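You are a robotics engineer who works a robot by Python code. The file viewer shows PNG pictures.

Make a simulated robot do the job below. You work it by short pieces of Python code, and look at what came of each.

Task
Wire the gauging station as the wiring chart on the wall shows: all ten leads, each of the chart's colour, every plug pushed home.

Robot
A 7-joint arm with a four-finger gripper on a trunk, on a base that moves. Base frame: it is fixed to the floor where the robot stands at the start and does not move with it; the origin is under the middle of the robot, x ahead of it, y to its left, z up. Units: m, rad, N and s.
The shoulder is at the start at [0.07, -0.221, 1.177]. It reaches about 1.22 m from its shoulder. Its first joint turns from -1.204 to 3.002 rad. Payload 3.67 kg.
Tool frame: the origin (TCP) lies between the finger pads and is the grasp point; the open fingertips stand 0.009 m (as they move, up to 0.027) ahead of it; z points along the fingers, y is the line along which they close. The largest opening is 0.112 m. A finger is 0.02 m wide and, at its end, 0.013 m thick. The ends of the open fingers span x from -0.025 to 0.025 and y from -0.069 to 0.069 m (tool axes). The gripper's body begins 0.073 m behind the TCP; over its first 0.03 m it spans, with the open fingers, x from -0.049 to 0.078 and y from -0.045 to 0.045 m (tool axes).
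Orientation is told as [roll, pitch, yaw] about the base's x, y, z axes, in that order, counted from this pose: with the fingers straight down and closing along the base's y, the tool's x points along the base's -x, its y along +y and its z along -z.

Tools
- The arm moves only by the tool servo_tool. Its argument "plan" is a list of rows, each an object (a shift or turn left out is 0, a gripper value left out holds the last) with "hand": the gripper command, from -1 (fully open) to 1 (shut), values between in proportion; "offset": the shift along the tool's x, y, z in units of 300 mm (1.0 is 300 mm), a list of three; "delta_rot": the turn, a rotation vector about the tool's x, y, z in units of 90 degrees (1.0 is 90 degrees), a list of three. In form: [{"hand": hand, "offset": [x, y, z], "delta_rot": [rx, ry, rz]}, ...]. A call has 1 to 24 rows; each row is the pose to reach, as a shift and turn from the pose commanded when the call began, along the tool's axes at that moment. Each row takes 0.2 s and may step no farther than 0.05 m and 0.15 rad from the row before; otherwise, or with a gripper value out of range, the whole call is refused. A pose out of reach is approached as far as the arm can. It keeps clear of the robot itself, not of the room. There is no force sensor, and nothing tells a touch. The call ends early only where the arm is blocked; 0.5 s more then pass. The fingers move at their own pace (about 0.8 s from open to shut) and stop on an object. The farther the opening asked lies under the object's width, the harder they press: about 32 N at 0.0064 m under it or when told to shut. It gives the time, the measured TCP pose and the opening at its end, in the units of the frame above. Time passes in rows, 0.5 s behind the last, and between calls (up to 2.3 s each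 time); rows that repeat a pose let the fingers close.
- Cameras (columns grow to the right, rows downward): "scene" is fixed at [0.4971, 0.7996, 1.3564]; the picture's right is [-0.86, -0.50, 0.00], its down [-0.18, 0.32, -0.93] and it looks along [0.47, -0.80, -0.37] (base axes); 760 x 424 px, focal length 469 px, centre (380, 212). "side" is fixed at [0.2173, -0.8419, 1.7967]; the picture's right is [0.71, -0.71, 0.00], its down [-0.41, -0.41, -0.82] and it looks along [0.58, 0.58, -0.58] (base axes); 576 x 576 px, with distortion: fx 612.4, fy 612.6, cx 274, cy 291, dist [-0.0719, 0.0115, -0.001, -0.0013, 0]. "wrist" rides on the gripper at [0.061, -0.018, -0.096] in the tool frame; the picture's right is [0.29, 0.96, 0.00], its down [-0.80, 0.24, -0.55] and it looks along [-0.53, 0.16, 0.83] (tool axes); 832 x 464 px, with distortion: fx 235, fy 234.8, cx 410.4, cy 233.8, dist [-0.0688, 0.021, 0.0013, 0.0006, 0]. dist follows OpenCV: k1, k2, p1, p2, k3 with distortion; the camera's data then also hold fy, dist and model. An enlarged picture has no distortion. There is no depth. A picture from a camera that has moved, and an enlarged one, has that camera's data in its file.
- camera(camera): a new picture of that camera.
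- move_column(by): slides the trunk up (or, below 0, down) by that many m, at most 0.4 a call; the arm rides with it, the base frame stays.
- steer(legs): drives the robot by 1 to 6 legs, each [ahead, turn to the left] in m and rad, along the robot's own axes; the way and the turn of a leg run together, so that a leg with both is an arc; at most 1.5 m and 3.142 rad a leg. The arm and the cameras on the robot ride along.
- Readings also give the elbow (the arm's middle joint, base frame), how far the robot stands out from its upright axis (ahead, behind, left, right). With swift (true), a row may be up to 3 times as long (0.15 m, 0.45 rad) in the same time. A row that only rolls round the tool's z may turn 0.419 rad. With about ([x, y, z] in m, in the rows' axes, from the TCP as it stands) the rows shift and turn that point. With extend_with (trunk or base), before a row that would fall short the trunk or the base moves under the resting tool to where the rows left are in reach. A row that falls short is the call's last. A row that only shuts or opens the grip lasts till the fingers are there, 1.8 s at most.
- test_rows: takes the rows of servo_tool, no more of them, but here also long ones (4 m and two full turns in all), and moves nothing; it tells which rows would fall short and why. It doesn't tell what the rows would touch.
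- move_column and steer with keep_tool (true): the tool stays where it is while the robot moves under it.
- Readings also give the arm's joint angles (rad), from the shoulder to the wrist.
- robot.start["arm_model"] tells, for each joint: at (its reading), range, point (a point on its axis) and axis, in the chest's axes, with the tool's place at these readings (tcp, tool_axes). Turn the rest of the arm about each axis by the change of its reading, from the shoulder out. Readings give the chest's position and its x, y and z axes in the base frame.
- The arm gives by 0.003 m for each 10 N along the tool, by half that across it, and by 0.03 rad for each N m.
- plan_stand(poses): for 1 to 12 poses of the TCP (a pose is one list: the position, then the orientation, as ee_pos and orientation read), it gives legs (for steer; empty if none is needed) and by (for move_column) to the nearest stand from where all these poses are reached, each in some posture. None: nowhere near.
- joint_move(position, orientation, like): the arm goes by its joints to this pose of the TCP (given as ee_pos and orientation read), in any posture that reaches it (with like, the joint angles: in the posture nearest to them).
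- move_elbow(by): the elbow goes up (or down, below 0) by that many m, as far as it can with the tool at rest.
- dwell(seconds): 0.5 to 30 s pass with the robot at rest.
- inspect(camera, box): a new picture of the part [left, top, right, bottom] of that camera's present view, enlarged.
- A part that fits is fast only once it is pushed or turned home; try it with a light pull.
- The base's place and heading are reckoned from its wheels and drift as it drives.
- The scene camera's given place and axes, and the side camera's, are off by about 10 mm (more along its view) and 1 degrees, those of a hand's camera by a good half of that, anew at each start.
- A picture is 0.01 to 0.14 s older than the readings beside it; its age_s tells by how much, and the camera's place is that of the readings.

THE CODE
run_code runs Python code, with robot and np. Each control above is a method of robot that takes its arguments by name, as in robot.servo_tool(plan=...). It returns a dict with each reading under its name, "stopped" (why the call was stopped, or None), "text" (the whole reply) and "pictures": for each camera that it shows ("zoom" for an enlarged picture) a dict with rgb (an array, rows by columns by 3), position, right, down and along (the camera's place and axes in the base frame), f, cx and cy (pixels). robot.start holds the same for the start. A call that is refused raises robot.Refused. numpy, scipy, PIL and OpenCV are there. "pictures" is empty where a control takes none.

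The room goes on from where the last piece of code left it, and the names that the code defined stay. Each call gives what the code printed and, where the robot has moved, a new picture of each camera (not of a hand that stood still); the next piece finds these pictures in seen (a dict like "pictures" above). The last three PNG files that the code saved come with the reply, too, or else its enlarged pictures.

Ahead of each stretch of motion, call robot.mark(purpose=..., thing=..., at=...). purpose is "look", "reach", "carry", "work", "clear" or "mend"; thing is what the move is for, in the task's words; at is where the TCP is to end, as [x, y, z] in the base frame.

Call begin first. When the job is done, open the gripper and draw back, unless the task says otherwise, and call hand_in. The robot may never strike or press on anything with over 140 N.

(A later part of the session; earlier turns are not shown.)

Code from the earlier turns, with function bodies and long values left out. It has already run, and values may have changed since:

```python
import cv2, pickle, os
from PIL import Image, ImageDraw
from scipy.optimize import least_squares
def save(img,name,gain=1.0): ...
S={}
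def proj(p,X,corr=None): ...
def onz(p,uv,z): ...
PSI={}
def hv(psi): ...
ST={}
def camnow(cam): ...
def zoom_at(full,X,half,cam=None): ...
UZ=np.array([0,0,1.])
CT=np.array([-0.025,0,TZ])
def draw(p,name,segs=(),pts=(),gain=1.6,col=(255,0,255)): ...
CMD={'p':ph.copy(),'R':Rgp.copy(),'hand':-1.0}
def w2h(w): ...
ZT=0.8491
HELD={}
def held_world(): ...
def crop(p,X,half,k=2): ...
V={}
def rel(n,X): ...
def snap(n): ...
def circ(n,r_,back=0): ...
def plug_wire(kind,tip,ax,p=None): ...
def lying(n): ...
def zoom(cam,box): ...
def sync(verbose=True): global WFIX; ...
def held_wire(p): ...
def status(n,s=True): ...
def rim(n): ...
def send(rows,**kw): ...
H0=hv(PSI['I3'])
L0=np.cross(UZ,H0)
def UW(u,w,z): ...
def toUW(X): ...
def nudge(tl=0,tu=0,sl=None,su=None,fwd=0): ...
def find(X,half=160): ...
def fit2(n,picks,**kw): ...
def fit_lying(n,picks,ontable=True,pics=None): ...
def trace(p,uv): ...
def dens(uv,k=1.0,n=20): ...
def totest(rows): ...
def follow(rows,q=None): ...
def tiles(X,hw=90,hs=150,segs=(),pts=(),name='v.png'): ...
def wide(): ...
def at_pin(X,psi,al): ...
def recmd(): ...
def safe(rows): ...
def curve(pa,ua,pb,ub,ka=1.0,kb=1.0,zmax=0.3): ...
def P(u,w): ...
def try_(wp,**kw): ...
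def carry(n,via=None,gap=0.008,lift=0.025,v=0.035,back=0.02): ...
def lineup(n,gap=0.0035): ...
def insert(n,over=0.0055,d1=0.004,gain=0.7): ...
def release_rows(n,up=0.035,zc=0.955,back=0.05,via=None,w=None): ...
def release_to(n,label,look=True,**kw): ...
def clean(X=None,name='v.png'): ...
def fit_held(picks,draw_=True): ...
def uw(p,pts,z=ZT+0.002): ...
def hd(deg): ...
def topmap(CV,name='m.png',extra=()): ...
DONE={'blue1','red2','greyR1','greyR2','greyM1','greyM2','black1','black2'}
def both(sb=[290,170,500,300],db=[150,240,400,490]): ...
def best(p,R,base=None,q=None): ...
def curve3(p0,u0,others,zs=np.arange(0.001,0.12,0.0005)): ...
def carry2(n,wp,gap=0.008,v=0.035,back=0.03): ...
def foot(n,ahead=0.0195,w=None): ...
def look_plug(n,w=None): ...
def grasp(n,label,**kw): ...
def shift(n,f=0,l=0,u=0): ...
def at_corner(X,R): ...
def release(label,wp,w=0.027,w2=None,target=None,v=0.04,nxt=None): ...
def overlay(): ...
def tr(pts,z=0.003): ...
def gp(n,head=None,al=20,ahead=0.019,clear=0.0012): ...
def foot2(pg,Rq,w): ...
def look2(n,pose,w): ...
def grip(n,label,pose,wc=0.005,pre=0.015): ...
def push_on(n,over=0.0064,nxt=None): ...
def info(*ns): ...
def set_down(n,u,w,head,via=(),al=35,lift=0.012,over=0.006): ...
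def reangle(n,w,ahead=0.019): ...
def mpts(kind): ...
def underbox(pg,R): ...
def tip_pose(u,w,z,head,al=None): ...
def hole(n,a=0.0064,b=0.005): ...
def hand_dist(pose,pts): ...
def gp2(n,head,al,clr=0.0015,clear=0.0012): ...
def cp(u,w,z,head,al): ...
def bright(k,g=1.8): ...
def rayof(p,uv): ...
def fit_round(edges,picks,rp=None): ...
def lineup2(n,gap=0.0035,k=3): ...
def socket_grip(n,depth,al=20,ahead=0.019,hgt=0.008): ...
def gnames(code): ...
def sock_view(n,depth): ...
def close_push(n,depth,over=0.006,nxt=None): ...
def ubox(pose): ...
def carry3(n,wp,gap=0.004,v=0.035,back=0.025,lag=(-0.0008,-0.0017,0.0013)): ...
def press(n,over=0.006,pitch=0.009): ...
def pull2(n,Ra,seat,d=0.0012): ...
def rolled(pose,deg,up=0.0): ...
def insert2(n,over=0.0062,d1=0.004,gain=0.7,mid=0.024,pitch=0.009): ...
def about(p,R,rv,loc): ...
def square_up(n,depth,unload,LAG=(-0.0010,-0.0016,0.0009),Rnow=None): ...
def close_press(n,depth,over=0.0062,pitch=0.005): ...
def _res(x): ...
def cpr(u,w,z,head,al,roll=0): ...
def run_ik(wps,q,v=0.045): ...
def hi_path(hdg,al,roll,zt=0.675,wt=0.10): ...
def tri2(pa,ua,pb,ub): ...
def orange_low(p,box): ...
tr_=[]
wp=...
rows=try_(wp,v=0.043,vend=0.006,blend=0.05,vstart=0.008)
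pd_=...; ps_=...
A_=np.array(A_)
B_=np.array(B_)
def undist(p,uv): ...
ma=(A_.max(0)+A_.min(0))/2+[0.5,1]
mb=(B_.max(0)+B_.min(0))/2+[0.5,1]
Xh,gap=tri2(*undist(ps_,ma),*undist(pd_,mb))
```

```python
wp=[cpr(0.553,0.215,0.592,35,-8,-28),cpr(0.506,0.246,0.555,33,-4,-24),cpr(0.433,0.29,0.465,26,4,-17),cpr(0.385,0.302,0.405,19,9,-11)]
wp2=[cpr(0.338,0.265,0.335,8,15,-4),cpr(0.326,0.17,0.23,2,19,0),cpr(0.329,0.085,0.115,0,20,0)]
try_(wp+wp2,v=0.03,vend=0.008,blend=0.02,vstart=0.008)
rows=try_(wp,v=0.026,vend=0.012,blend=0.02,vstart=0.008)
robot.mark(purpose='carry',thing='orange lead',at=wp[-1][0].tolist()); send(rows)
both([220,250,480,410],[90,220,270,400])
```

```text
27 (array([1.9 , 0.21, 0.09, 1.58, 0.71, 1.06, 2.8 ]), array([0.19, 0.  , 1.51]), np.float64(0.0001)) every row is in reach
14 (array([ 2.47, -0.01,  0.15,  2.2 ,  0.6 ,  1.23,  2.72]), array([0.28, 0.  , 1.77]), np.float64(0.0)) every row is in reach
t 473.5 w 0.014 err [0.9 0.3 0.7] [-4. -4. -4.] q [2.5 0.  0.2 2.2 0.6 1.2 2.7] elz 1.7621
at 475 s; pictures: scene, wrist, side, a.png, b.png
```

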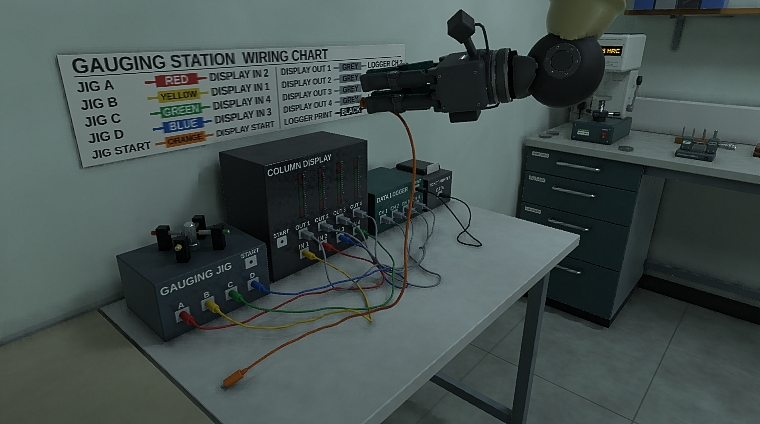

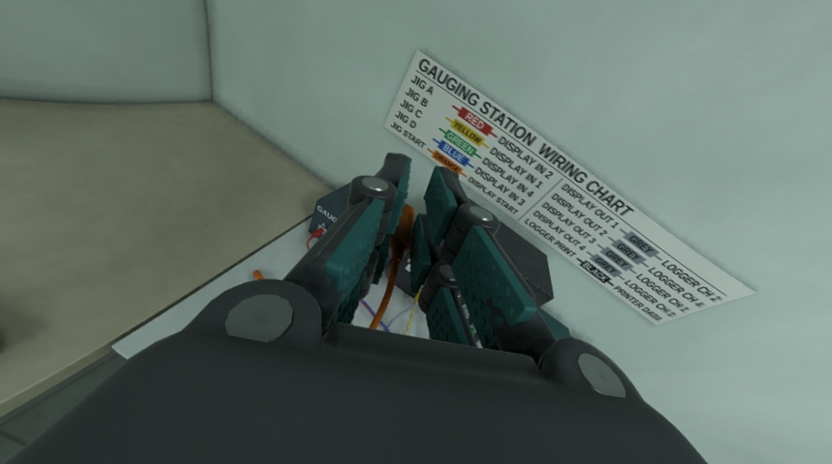

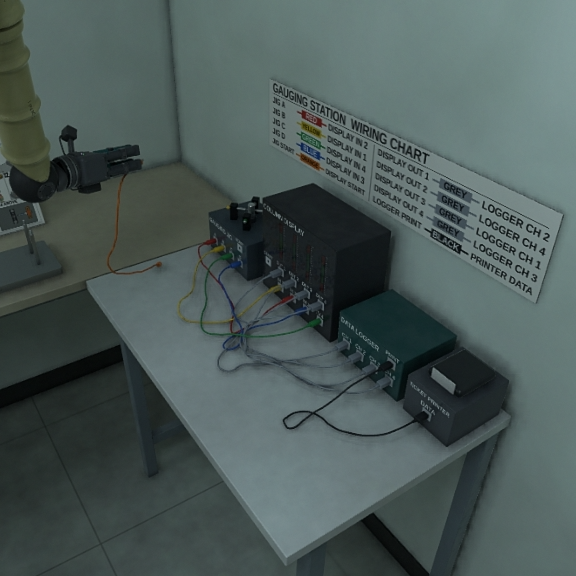

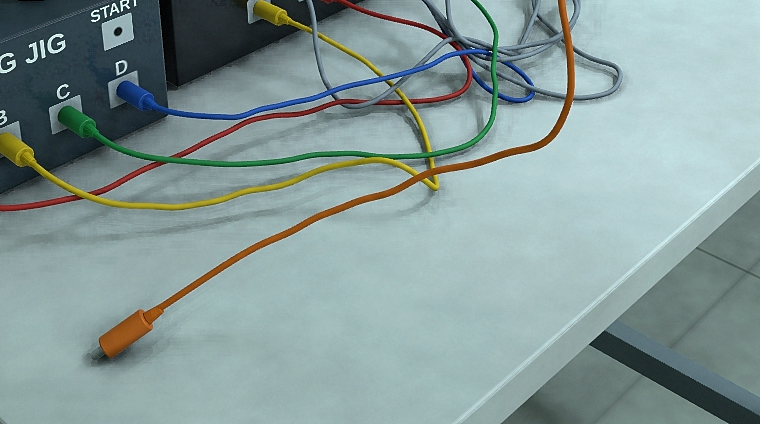

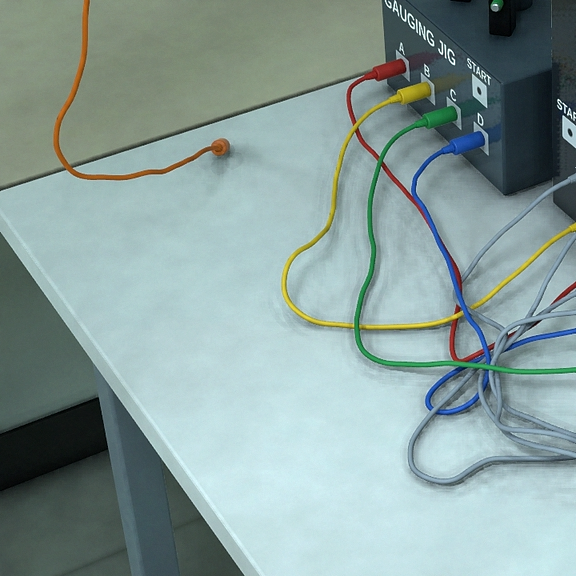

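```python
print('tip',uw(V['S'],[(97,353)],ZT+0.004))
oc=curve3(V['S'],[(158,311),(200,283),(250,252),(310,222),(380,194),(450,168),(510,154),(550,138),(570,100),(572,50),(565,5)],[(V['D'],[(218,148),(195,155),(165,169),(125,177),(90,179),(68,165),(57,135),(66,100),(80,65),(85,30),(87,0)])],zs=np.arange(0.001,0.35,0.001)); print(oc.round(0))
print('yellow',curve3(V['S'],[(180,207),(270,188),(330,172),(380,160),(420,173),(436,186),(430,140)],[(V['D'],[(345,150),(334,195),(326,232),(300,252),(286,285),(295,312),(325,325),(400,325)])]).round(0))
```

```text
tip [[0.575, 0.21]]
[[601. 317. 109.   0.]
 [529. 250.  47.   0.]
 [557. 334. 127.   0.]
 [478. 288.  79.   0.]
 [452. 319.  99.   1.]
 [429. 351. 119.   0.]
 [424. 389. 142.   6.]
 [216. 265.   1.  10.]
 [389. 402. 164.   9.]
 [385. 399. 192.   0.]
 [385. 393. 217.   1.]]
yellow [[468. 147.  18.   1.]
 [418. 180.  22.   1.]
 [387. 206.  31.   0.]
 [365. 232.  40.   0.]
 [347. 253.  31.   1.]
 [325. 247.   6.   0.]
 [286. 206.   8.   1.]]
at 475 s; pictures: none, as the robot has not moved
```

```python
wp=[cpr(0.375,0.295,0.325,14,14,-6),cpr(0.34,0.24,0.255,6,18,-2),cpr(0.329,0.14,0.165,1,20,0)]
carry3('DS',wp,gap=0.007,v=0.03)
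both([200,240,480,410],[90,220,270,400])
```

```text
t 479.8 w 0.014 err [ 1.7  0.8 -0.8] [-5.  3. -2.] q [1.8 0.3 0.2 1.4 0.7 1.  2.7] elz 1.4584
  pnp ['JS'] [-0.4  0.7 -0.   0.1  0.   0.1] res 0.1 true-cmd [ 0.7  0.4 -1.8]
  tip in,left,up mm [-5.7  2.1 -3.2] axis left,up deg [ 0.1 -0.2] lag [ 0.6  0.5 -1.8]
at 480 s; pictures: scene, wrist, side, v.png, a.png, b.png
```

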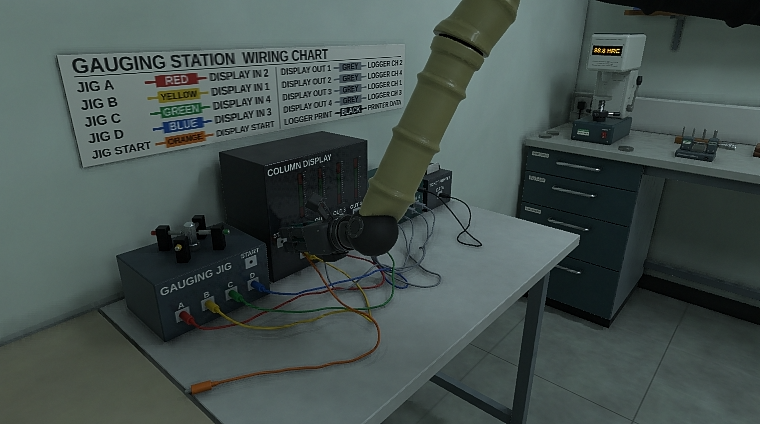

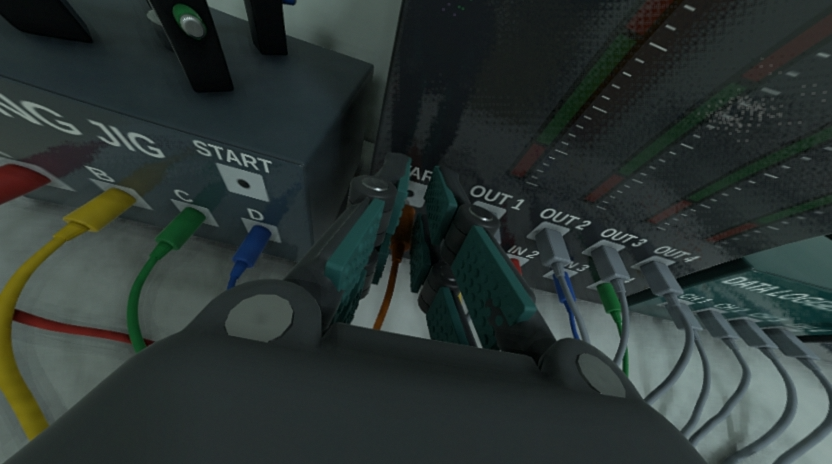

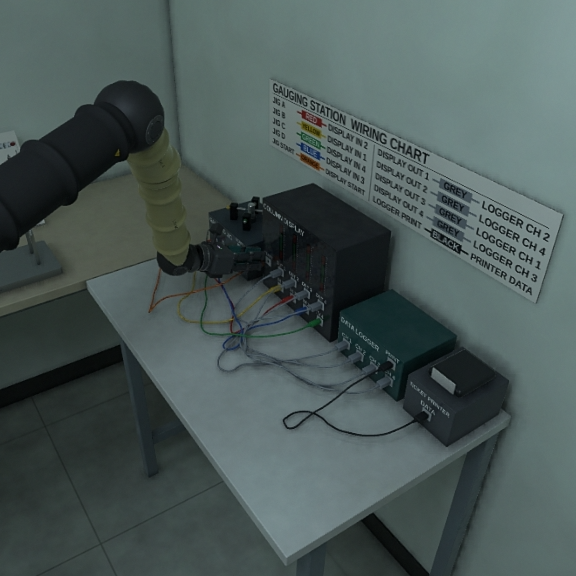

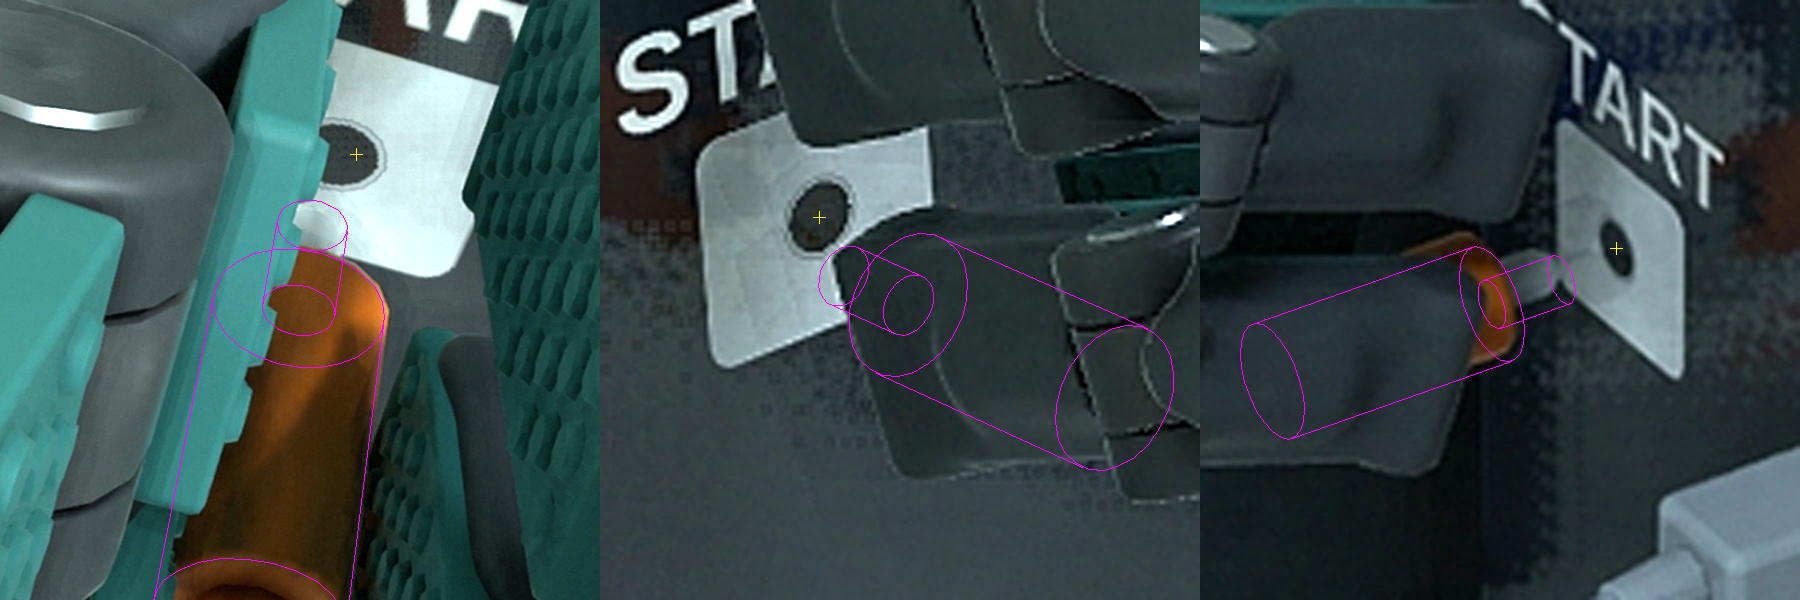

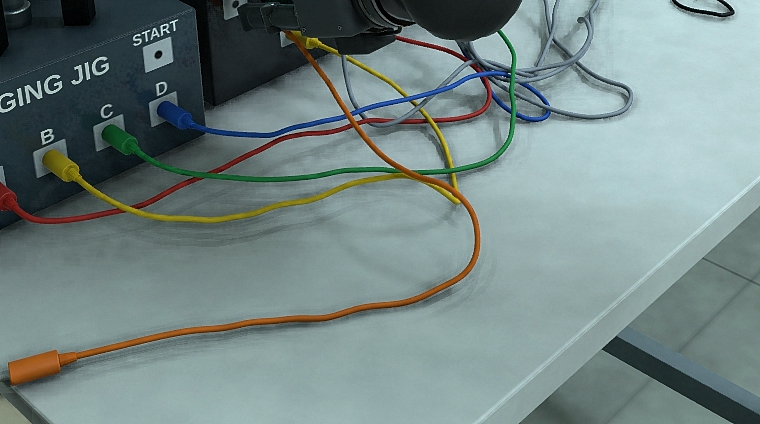

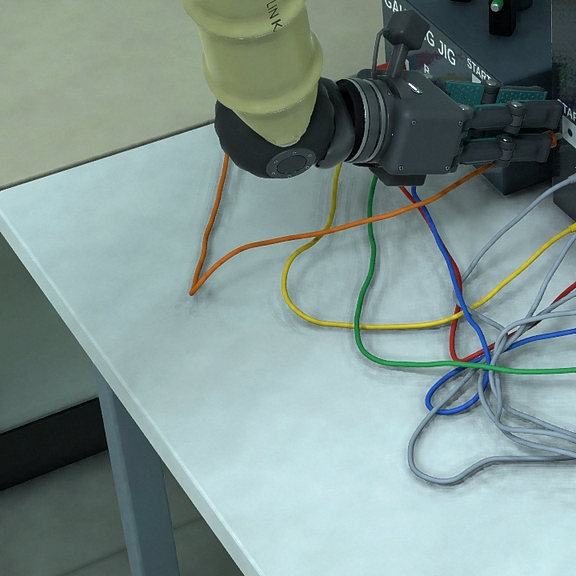

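```python
def refine(n,hole_uv,side_picks):
    tip,ax=held_world(); M=mpts(HELD['kind'])
    def res(d):
        p=V['w']; r=list((proj(p,S[n]-d)-hole_uv)/(p['f']/np.linalg.norm(S[n]-p['position']))/0.0002)
        for c,m,u,v in side_picks:
            X=tip-M[m][0]*ax+d; p=V[c]; r+=list((proj(p,X)-(u%600,v))/(p['f']/np.linalg.norm(X-p['position']))/0.0004)
        return np.r_[r,d/0.003]
    s=least_squares(res,np.zeros(3),x_scale=0.001); ST['p']=ST['p']+s.x; print('moved',(rel(n,S[n]+s.x)).round(1),s.fun.round(1)); return status(n,False)
refine('DS',(345,154),[('d','t',1551,271),('d','s',1487,294)])
lineup2('DS',gap=0.003,k=2)
out=Image.new('RGB',(1800,600))
for i,k in enumerate('wsd'): out.paste(draw(V[k],None,segs=held_wire(V[k])+[circ('DS',0.0032)],gain=1.7 if k=='w' else 2.8),(600*i,0))
out.save('v.png')
```

```text
moved [-1.4 -0.6  1.8] [-0.1  0.9 -0.2  0.8 -0.7  0.9 -0.5 -0.1  0.6]
  tip in,left,up mm [-7.1  1.4 -1.4] axis left,up deg [ 0.1 -0.2] lag [-0.8 -0.1  0. ]
t 480.8 w 0.014 err [ 0.6 -0.3 -0.2] [-3. -1.  1.] q [1.8 0.3 0.2 1.4 0.7 1.  2.7] elz 1.4615
  pnp ['JS'] [-0.7 -0.2 -0.7 -0.1  0.1  0. ] res 0.1 true-cmd [-0.6 -0.4 -0.1]
  tip in,left,up mm [-2.6 -0.4  0.1] axis left,up deg [0.1 0.3] lag [-0.5 -0.5 -0.1]
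at 481 s; pictures: scene, wrist, side, v.png
```

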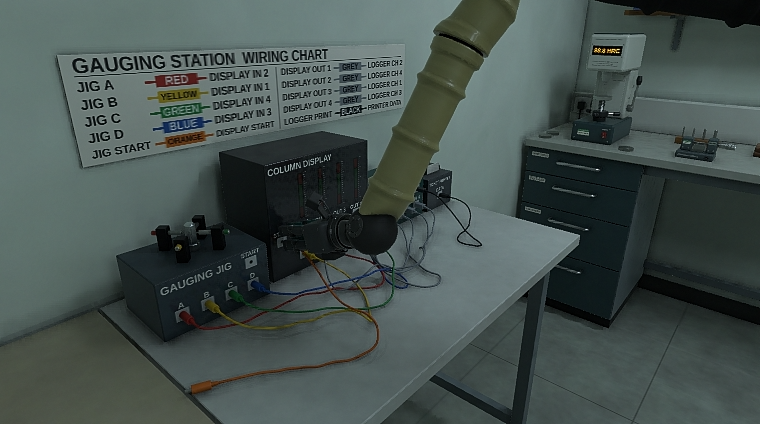

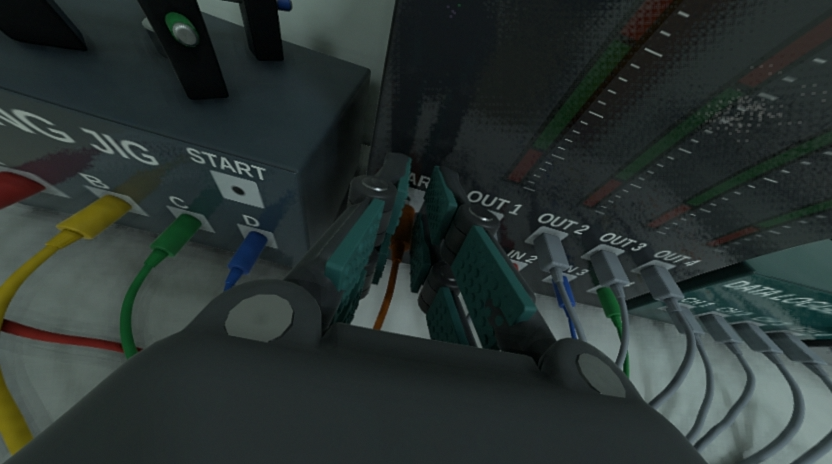

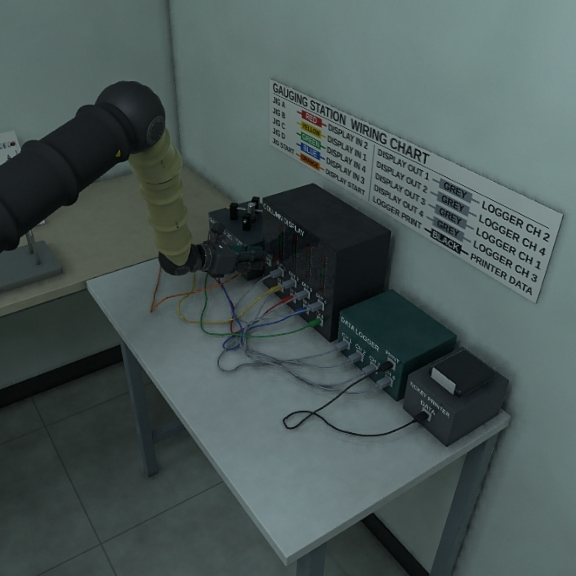

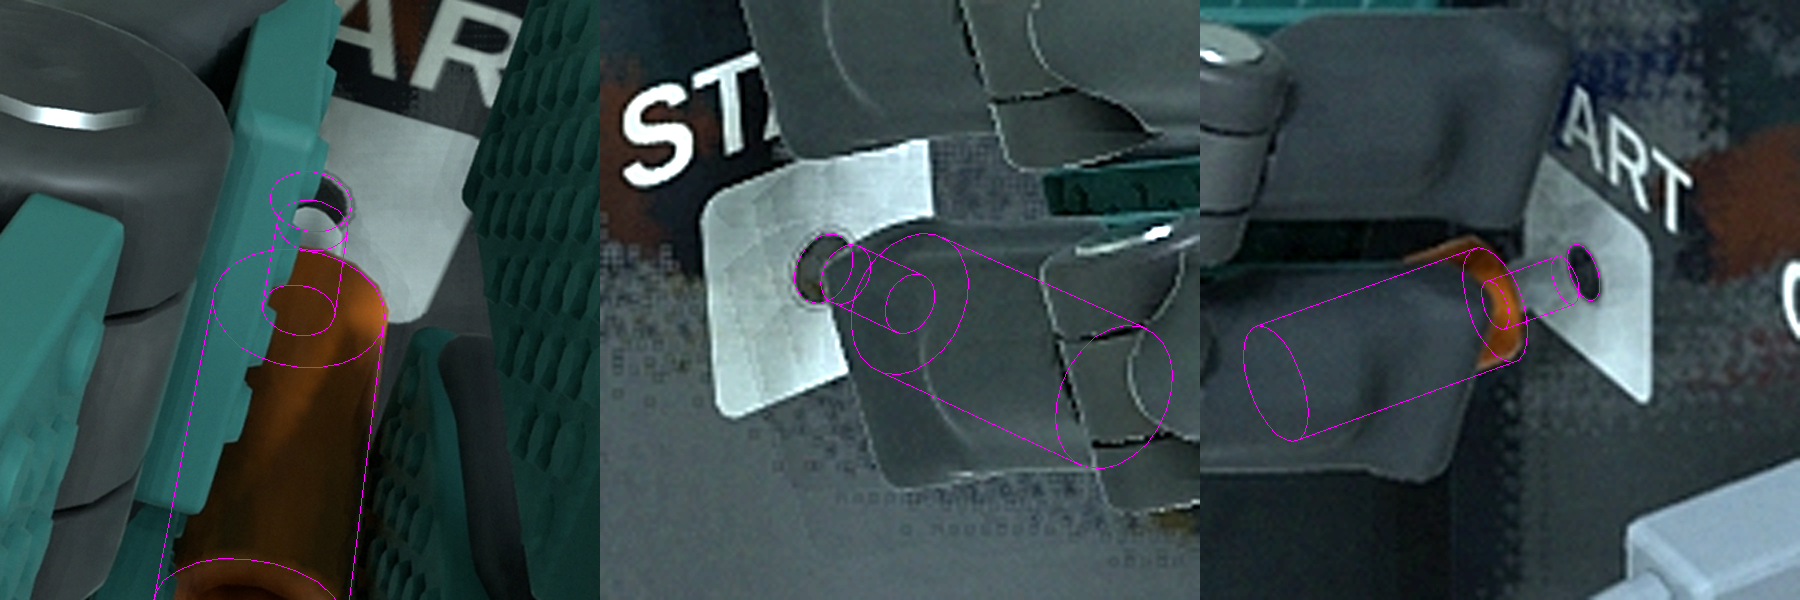

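```python
nudge(tu=0.6,fwd=-0.5); insert2('DS',over=0.0058,gain=1.0,pitch=0.005)
```

```text
t 481.9 w 0.014 err [-0.5  0.8  0.4] [-2. -1.  1.] q [1.8 0.3 0.2 1.4 0.7 1.  2.7] elz 1.4566
  pnp ['JS'] [ 0.4  0.9  0.9  0.1 -0.1  0. ] res 0.1 true-cmd [-1.5  0.4 -0.9]
  tip in,left,up mm [ 2.8  0.6 -1. ] axis left,up deg [0.2 0.1] lag [-1.6  0.1 -0.9]
t 482.6 w 0.014 err [-4.4  1.6  0.1] [-2.  9. -0.] q [1.8 0.3 0.2 1.4 0.7 1.  2.7] elz 1.455
  pnp ['JS'] [-0.4  0.7  0.   0.1  0.   0.1] res 0.0 true-cmd [-6.5  0.9  0.1]
  tip in,left,up mm [ 8.4  0.2 -0.3] axis left,up deg [ 0.1 -0.1] lag [-6.6 -0.3  0.1]
  tip in,left,up mm [ 8.4  0.2 -0.3] axis left,up deg [ 0.1 -0.1] lag [-6.6 -0.3  0.1]
t 483.3 w 0.014 err [ 2.8  0.1 -0.2] [-1. -0.  2.] q [1.8 0.3 0.2 1.4 0.7 1.  2.7] elz 1.4581
  pnp ['JS'] [-0.2  0.  -0.1 -0.   0.   0. ] res 0.0 true-cmd [ 1.3 -0.1 -1.2]
  tip in,left,up mm [ 8.8  0.7 -1.2] axis left,up deg [0.2 0.2] lag [ 1.3  0.1 -1.2]
at 483 s; pictures: scene, wrist, side, c.png
```

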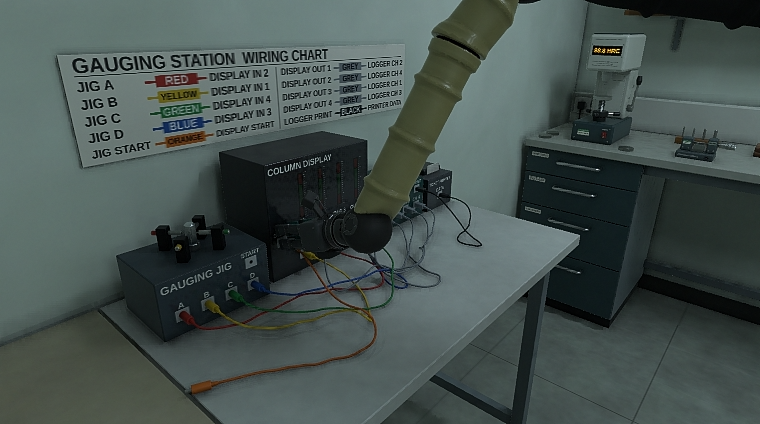

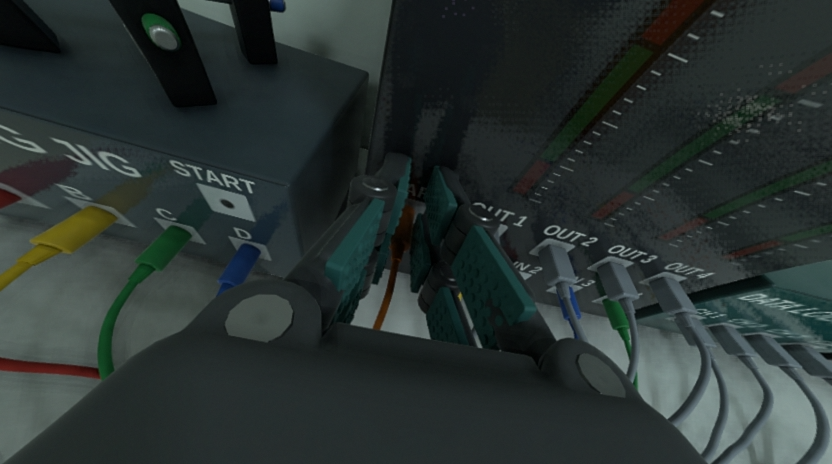

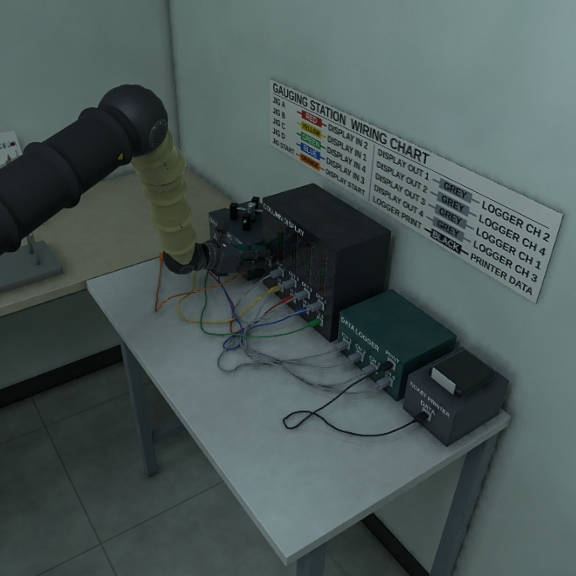

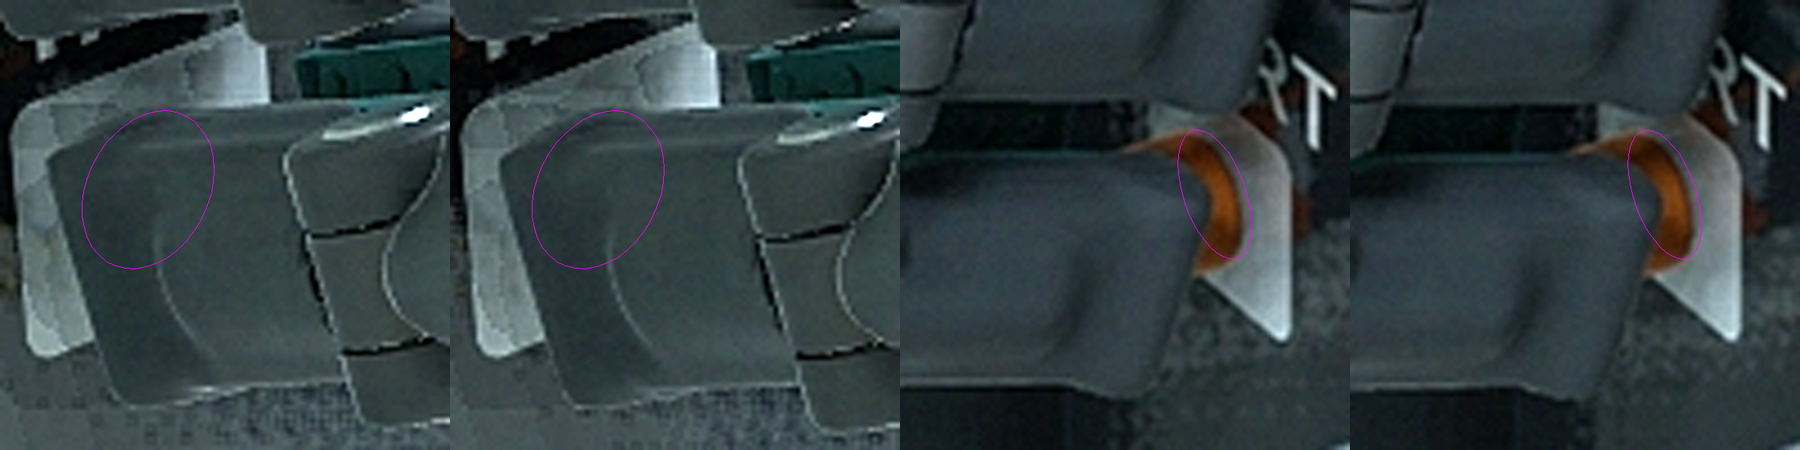

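```python
n='DS'; h=hv(PSI[n]); p1=CMD['p']+0.0003*h; p2=CMD['p']-0.0005*h+0.0005*UZ
robot.mark(purpose='mend',thing='orange lead',at=p2.tolist())
send([(p1,CMD['R'],w2h(0.0205)),(p2,CMD['R'],w2h(0.0205))]); f=sync(); status(n,False)
X=S[n]-0.008*h; V['w']=crop(zoom_at(f,X,50),X,230,600/460); sn=snap(n)
out=Image.new('RGB',(1800,600)); out.paste(draw(V['w'],None,segs=rim(n),pts=[S[n]],gain=3),(0,0))
for j,k in enumerate('sd'): out.paste(draw(sn[k],None,segs=rim(n),gain=2.8),(600+600*j,0))
out.save('v.png')
```

```text
t 484.4 w 0.0211 err [ 2.  -0.3 -0.3] [-0.  2.  1.] q [1.8 0.3 0.2 1.4 0.7 1.  2.7] elz 1.4556
  pnp ['JS'] [-0.2  0.4  0.1  0.   0.   0. ] res 0.0 true-cmd [-0.3  0.  -0.6]
  tip in,left,up mm [ 6.7  0.6 -0.2] axis left,up deg [0.1 0.1] lag [-0.3 -0.1 -0.6]
at 484 s; pictures: scene, wrist, side, v.png
```

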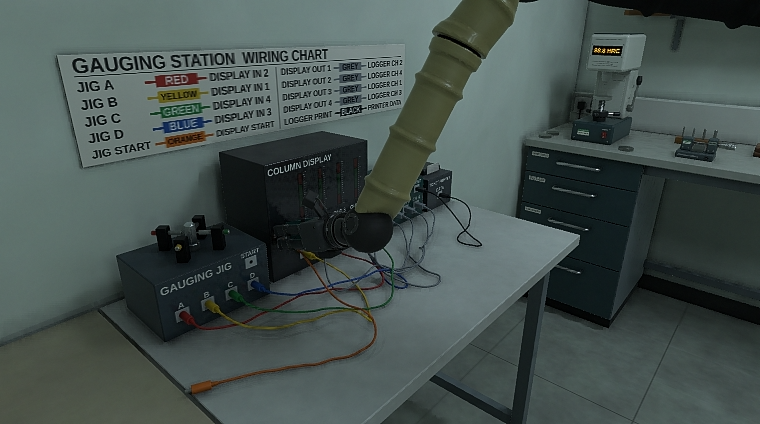

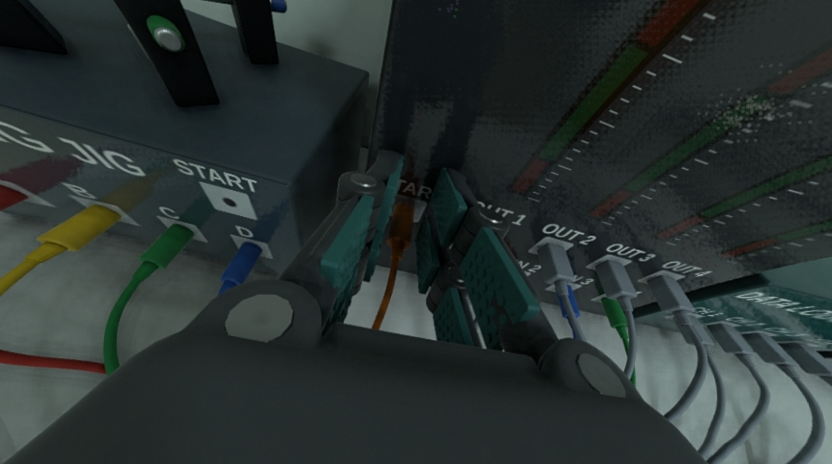

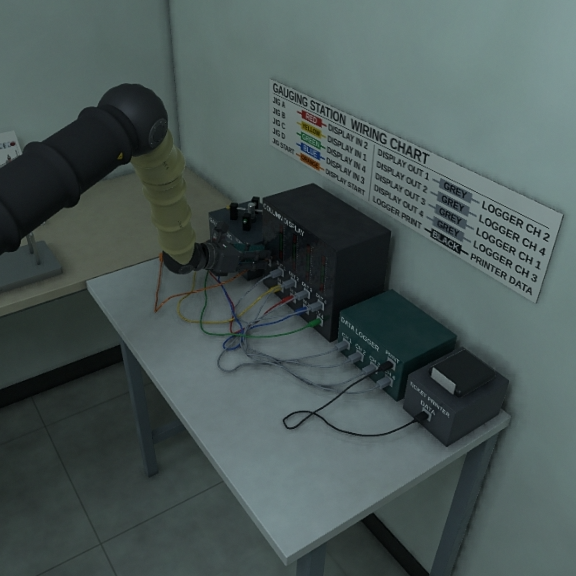

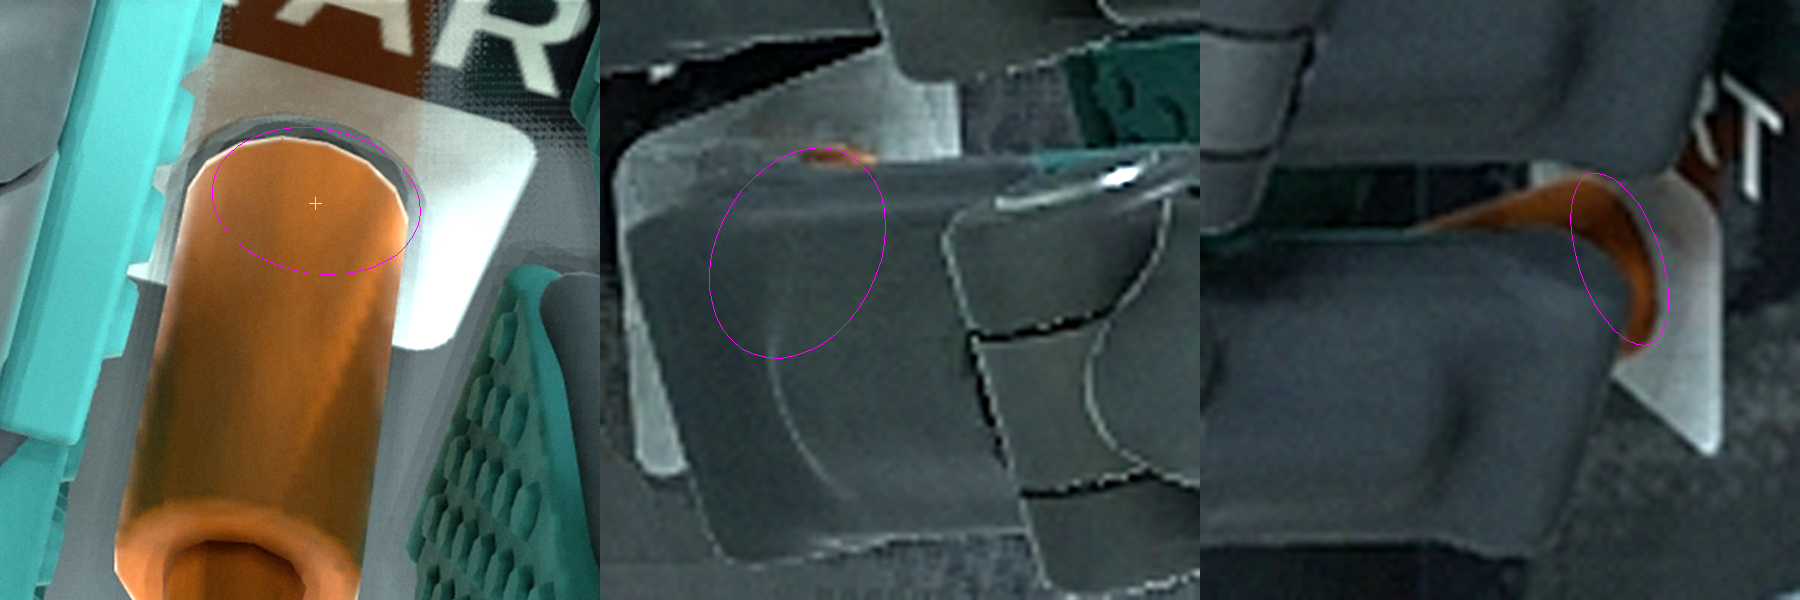

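```python
close_press('DS',0.0083,over=0.0058,pitch=0.005)
```

```text
t 485.7 w 0.0141 err [-3.   0.   0.8] [-2. 10. -1.] q [1.8 0.3 0.2 1.4 0.7 1.  2.7] elz 1.4561
  pnp ['JS'] [-0.2  0.5  0.1  0.1  0.   0.1] res 0.0 true-cmd [-4.8  0.7  0.2]
  tip in,left,up mm [10.   0.3  0.5] axis left,up deg [ 0.2 -0.1] lag [-4.9 -0.2  0.2]
t 486.3 w 0.0141 err [ 2.8 -1.   0.4] [-4.  1. -0.] q [1.8 0.3 0.2 1.4 0.7 1.  2.7] elz 1.4554
  pnp ['JS'] [-1.  -0.1 -0.8 -0.1  0.1  0. ] res 0.1 true-cmd [ 1.1 -0.2 -0.2]
  tip in,left,up mm [10.3  0.5  0.5] axis left,up deg [0.1 0.1] lag [ 1.2 -0.  -0.2]
at 486 s; pictures: scene, wrist, side, c.png
```

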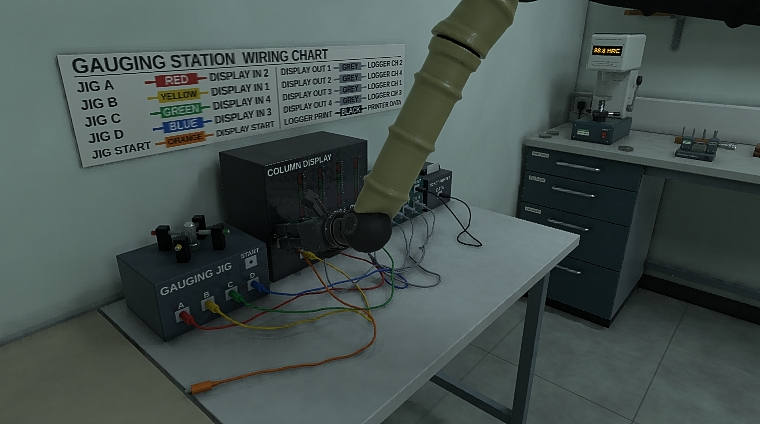

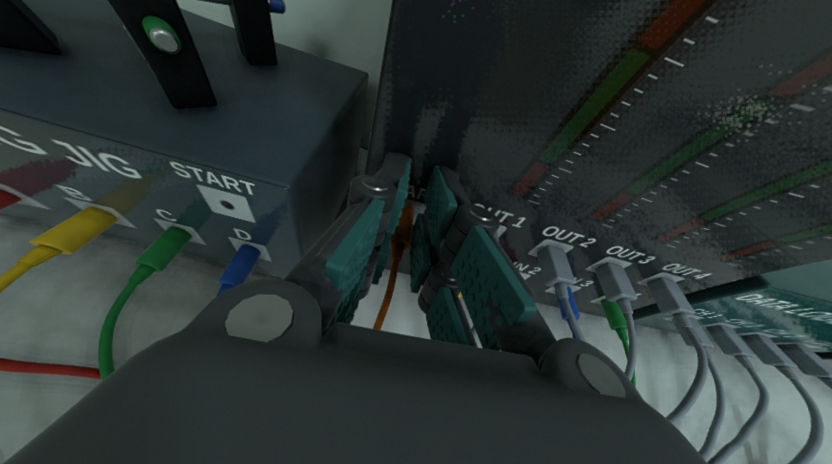

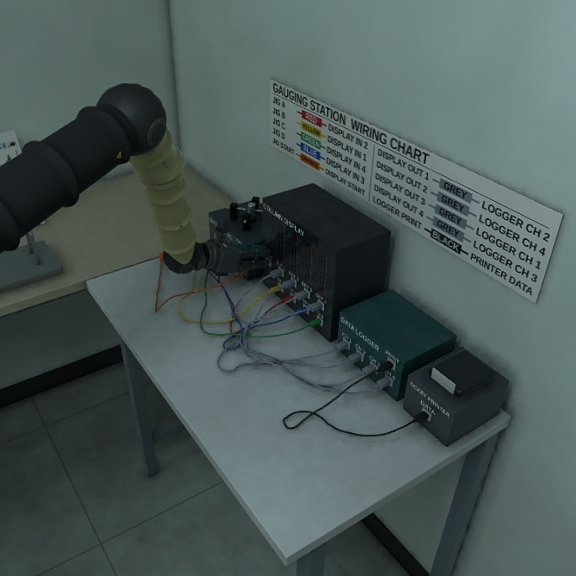

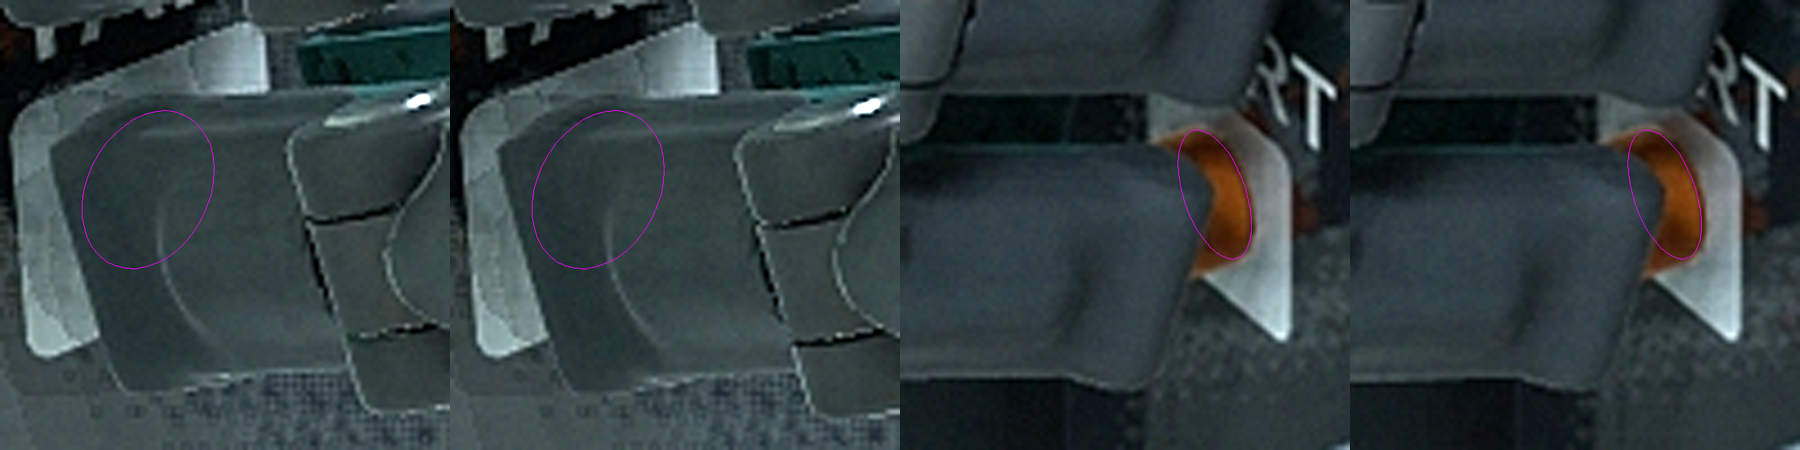

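```python
DONE.add('orange1') if isinstance(DONE,set) else DONE.append('orange1')
X=onz(camnow('scene'),(202,387),ZT+0.007); print(toUW(X)); find(X,150)
V['S']=zoom('scene',[150,290,400,424]); save(V['S']['rgb'],'a.png',1.9); V['D']=zoom('side',[90,220,230,360]); save(V['D']['rgb'],'b.png',1.9)
```

```text
[0.6222 0.1733 0.8561]
at 486 s; pictures: c.png, a.png, b.png
```

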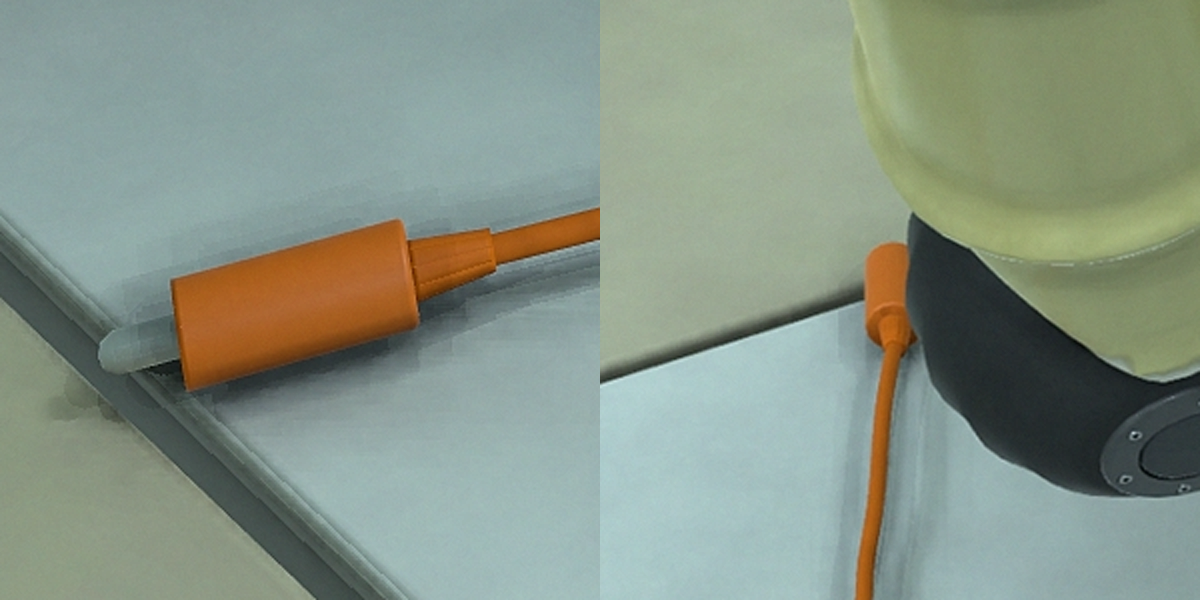

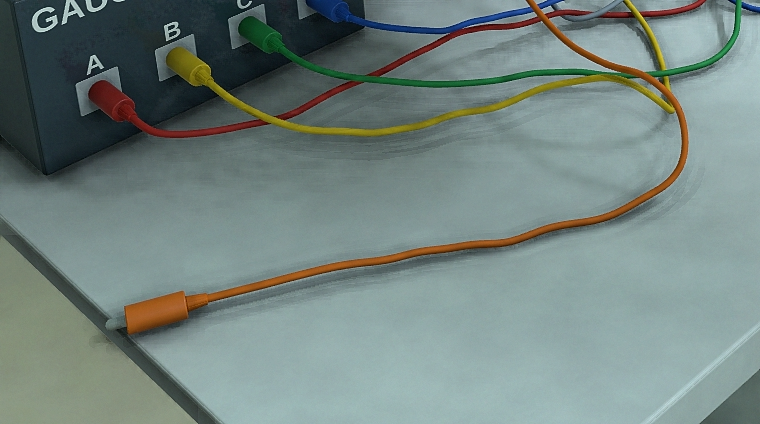

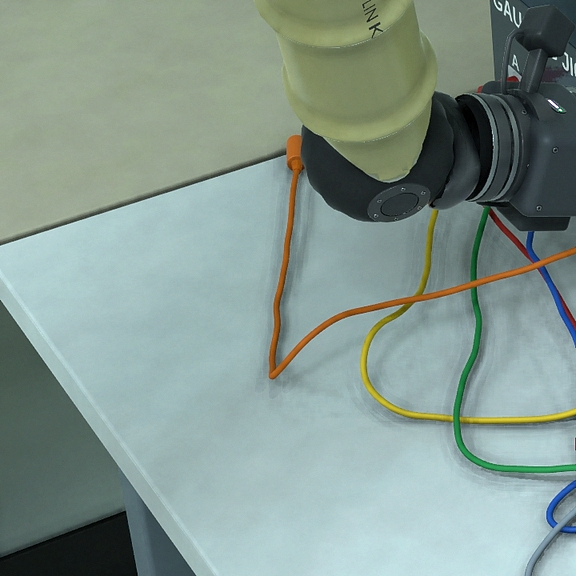

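```python
fit_lying('orange2',[('s','t',101,355),('s','s',179,335),('s','r',411,273),('s','e',492,250),('d','r',893,323),('d','e',893,347),('d','s',892,267)],ontable=False); info('orange2')
t,ax=lying('orange2'); print('tip z',t[2]-ZT); hdo=np.degrees(np.arctan2(ax@L0,ax@H0))
out=Image.new('RGB',(1200,600))
for i,k in enumerate('sd'): out.paste(draw(V[k],None,segs=plug_wire('orange',t,ax,V[k]),gain=2),(600*i,0))
out.save('c.png')
oc=curve3(V['S'],[(210,297),(280,280),(350,263),(420,252),(500,242),(560,226),(620,210),(670,180),(685,130),(660,85),(600,62),(560,38)],[(V['D'],[(296,175),(290,220),(285,270),(278,320),(272,376),(300,347),(340,317),(400,301),(470,286),(540,263),(576,250)])]); print(oc.round(0))
pose=gp2('orange2',hdo,20-np.degrees(np.arcsin(ax[2])),clr=0.003); pg,Rq=pose; print(best(*pose),toUW(pg+Rq@CT))
wp=[cp(0.37,0.115,0.14,8,21),cp(0.53,0.165,0.13,38,23),(pg+0.07*UZ,Rq),(pg+0.03*UZ,Rq)]
hh=CMD['R'][:,2]*[1,1,0]; hh/=np.linalg.norm(hh)
rows=try_([(CMD['p']-0.035*hh+0.018*UZ,CMD['R'])]+wp+[pose],v=0.04,vend=0.01,blend=0.02)
```

```text
orange2 tip [1.0306 0.4646 0.8571] uw [0.6446 0.1648] yaw,pitch [54.4 -0.6] max res 1.2 zc 0.0082
orange2 [0.6446 0.1648] [0.6022 0.1846] 65.0
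tip z 0.007976063005540324
[[600. 184.   8.   2.]
 [571. 201.   9.   1.]
 [540. 218.  10.   1.]
 [509. 235.   6.   1.]
 [473. 257.   2.   1.]
 [444. 272.   4.   1.]
 [410. 285.   1.   0.]
 [386. 300.  15.   0.]
 [369. 296.  37.   0.]
 [383. 290.  70.   0.]
 [410. 271.  90.   0.]
 [426. 258. 107.   1.]]
rel dip 20.0, ahead 20.1, axis over corner 7.1, overlap 10.5
(np.float64(0.99), array([ 1.08,  0.59,  1.55,  1.14, -0.51,  0.24,  1.9 ])) [0.6182 0.1771 0.8503]
19 (array([ 1.52,  0.37,  0.58,  1.14, -0.74,  0.57,  2.94]), array([0.06, 0.  , 1.33]), np.float64(0.0001)) every row is in reach
at 486 s; pictures: scene, wrist, side, c.png
```

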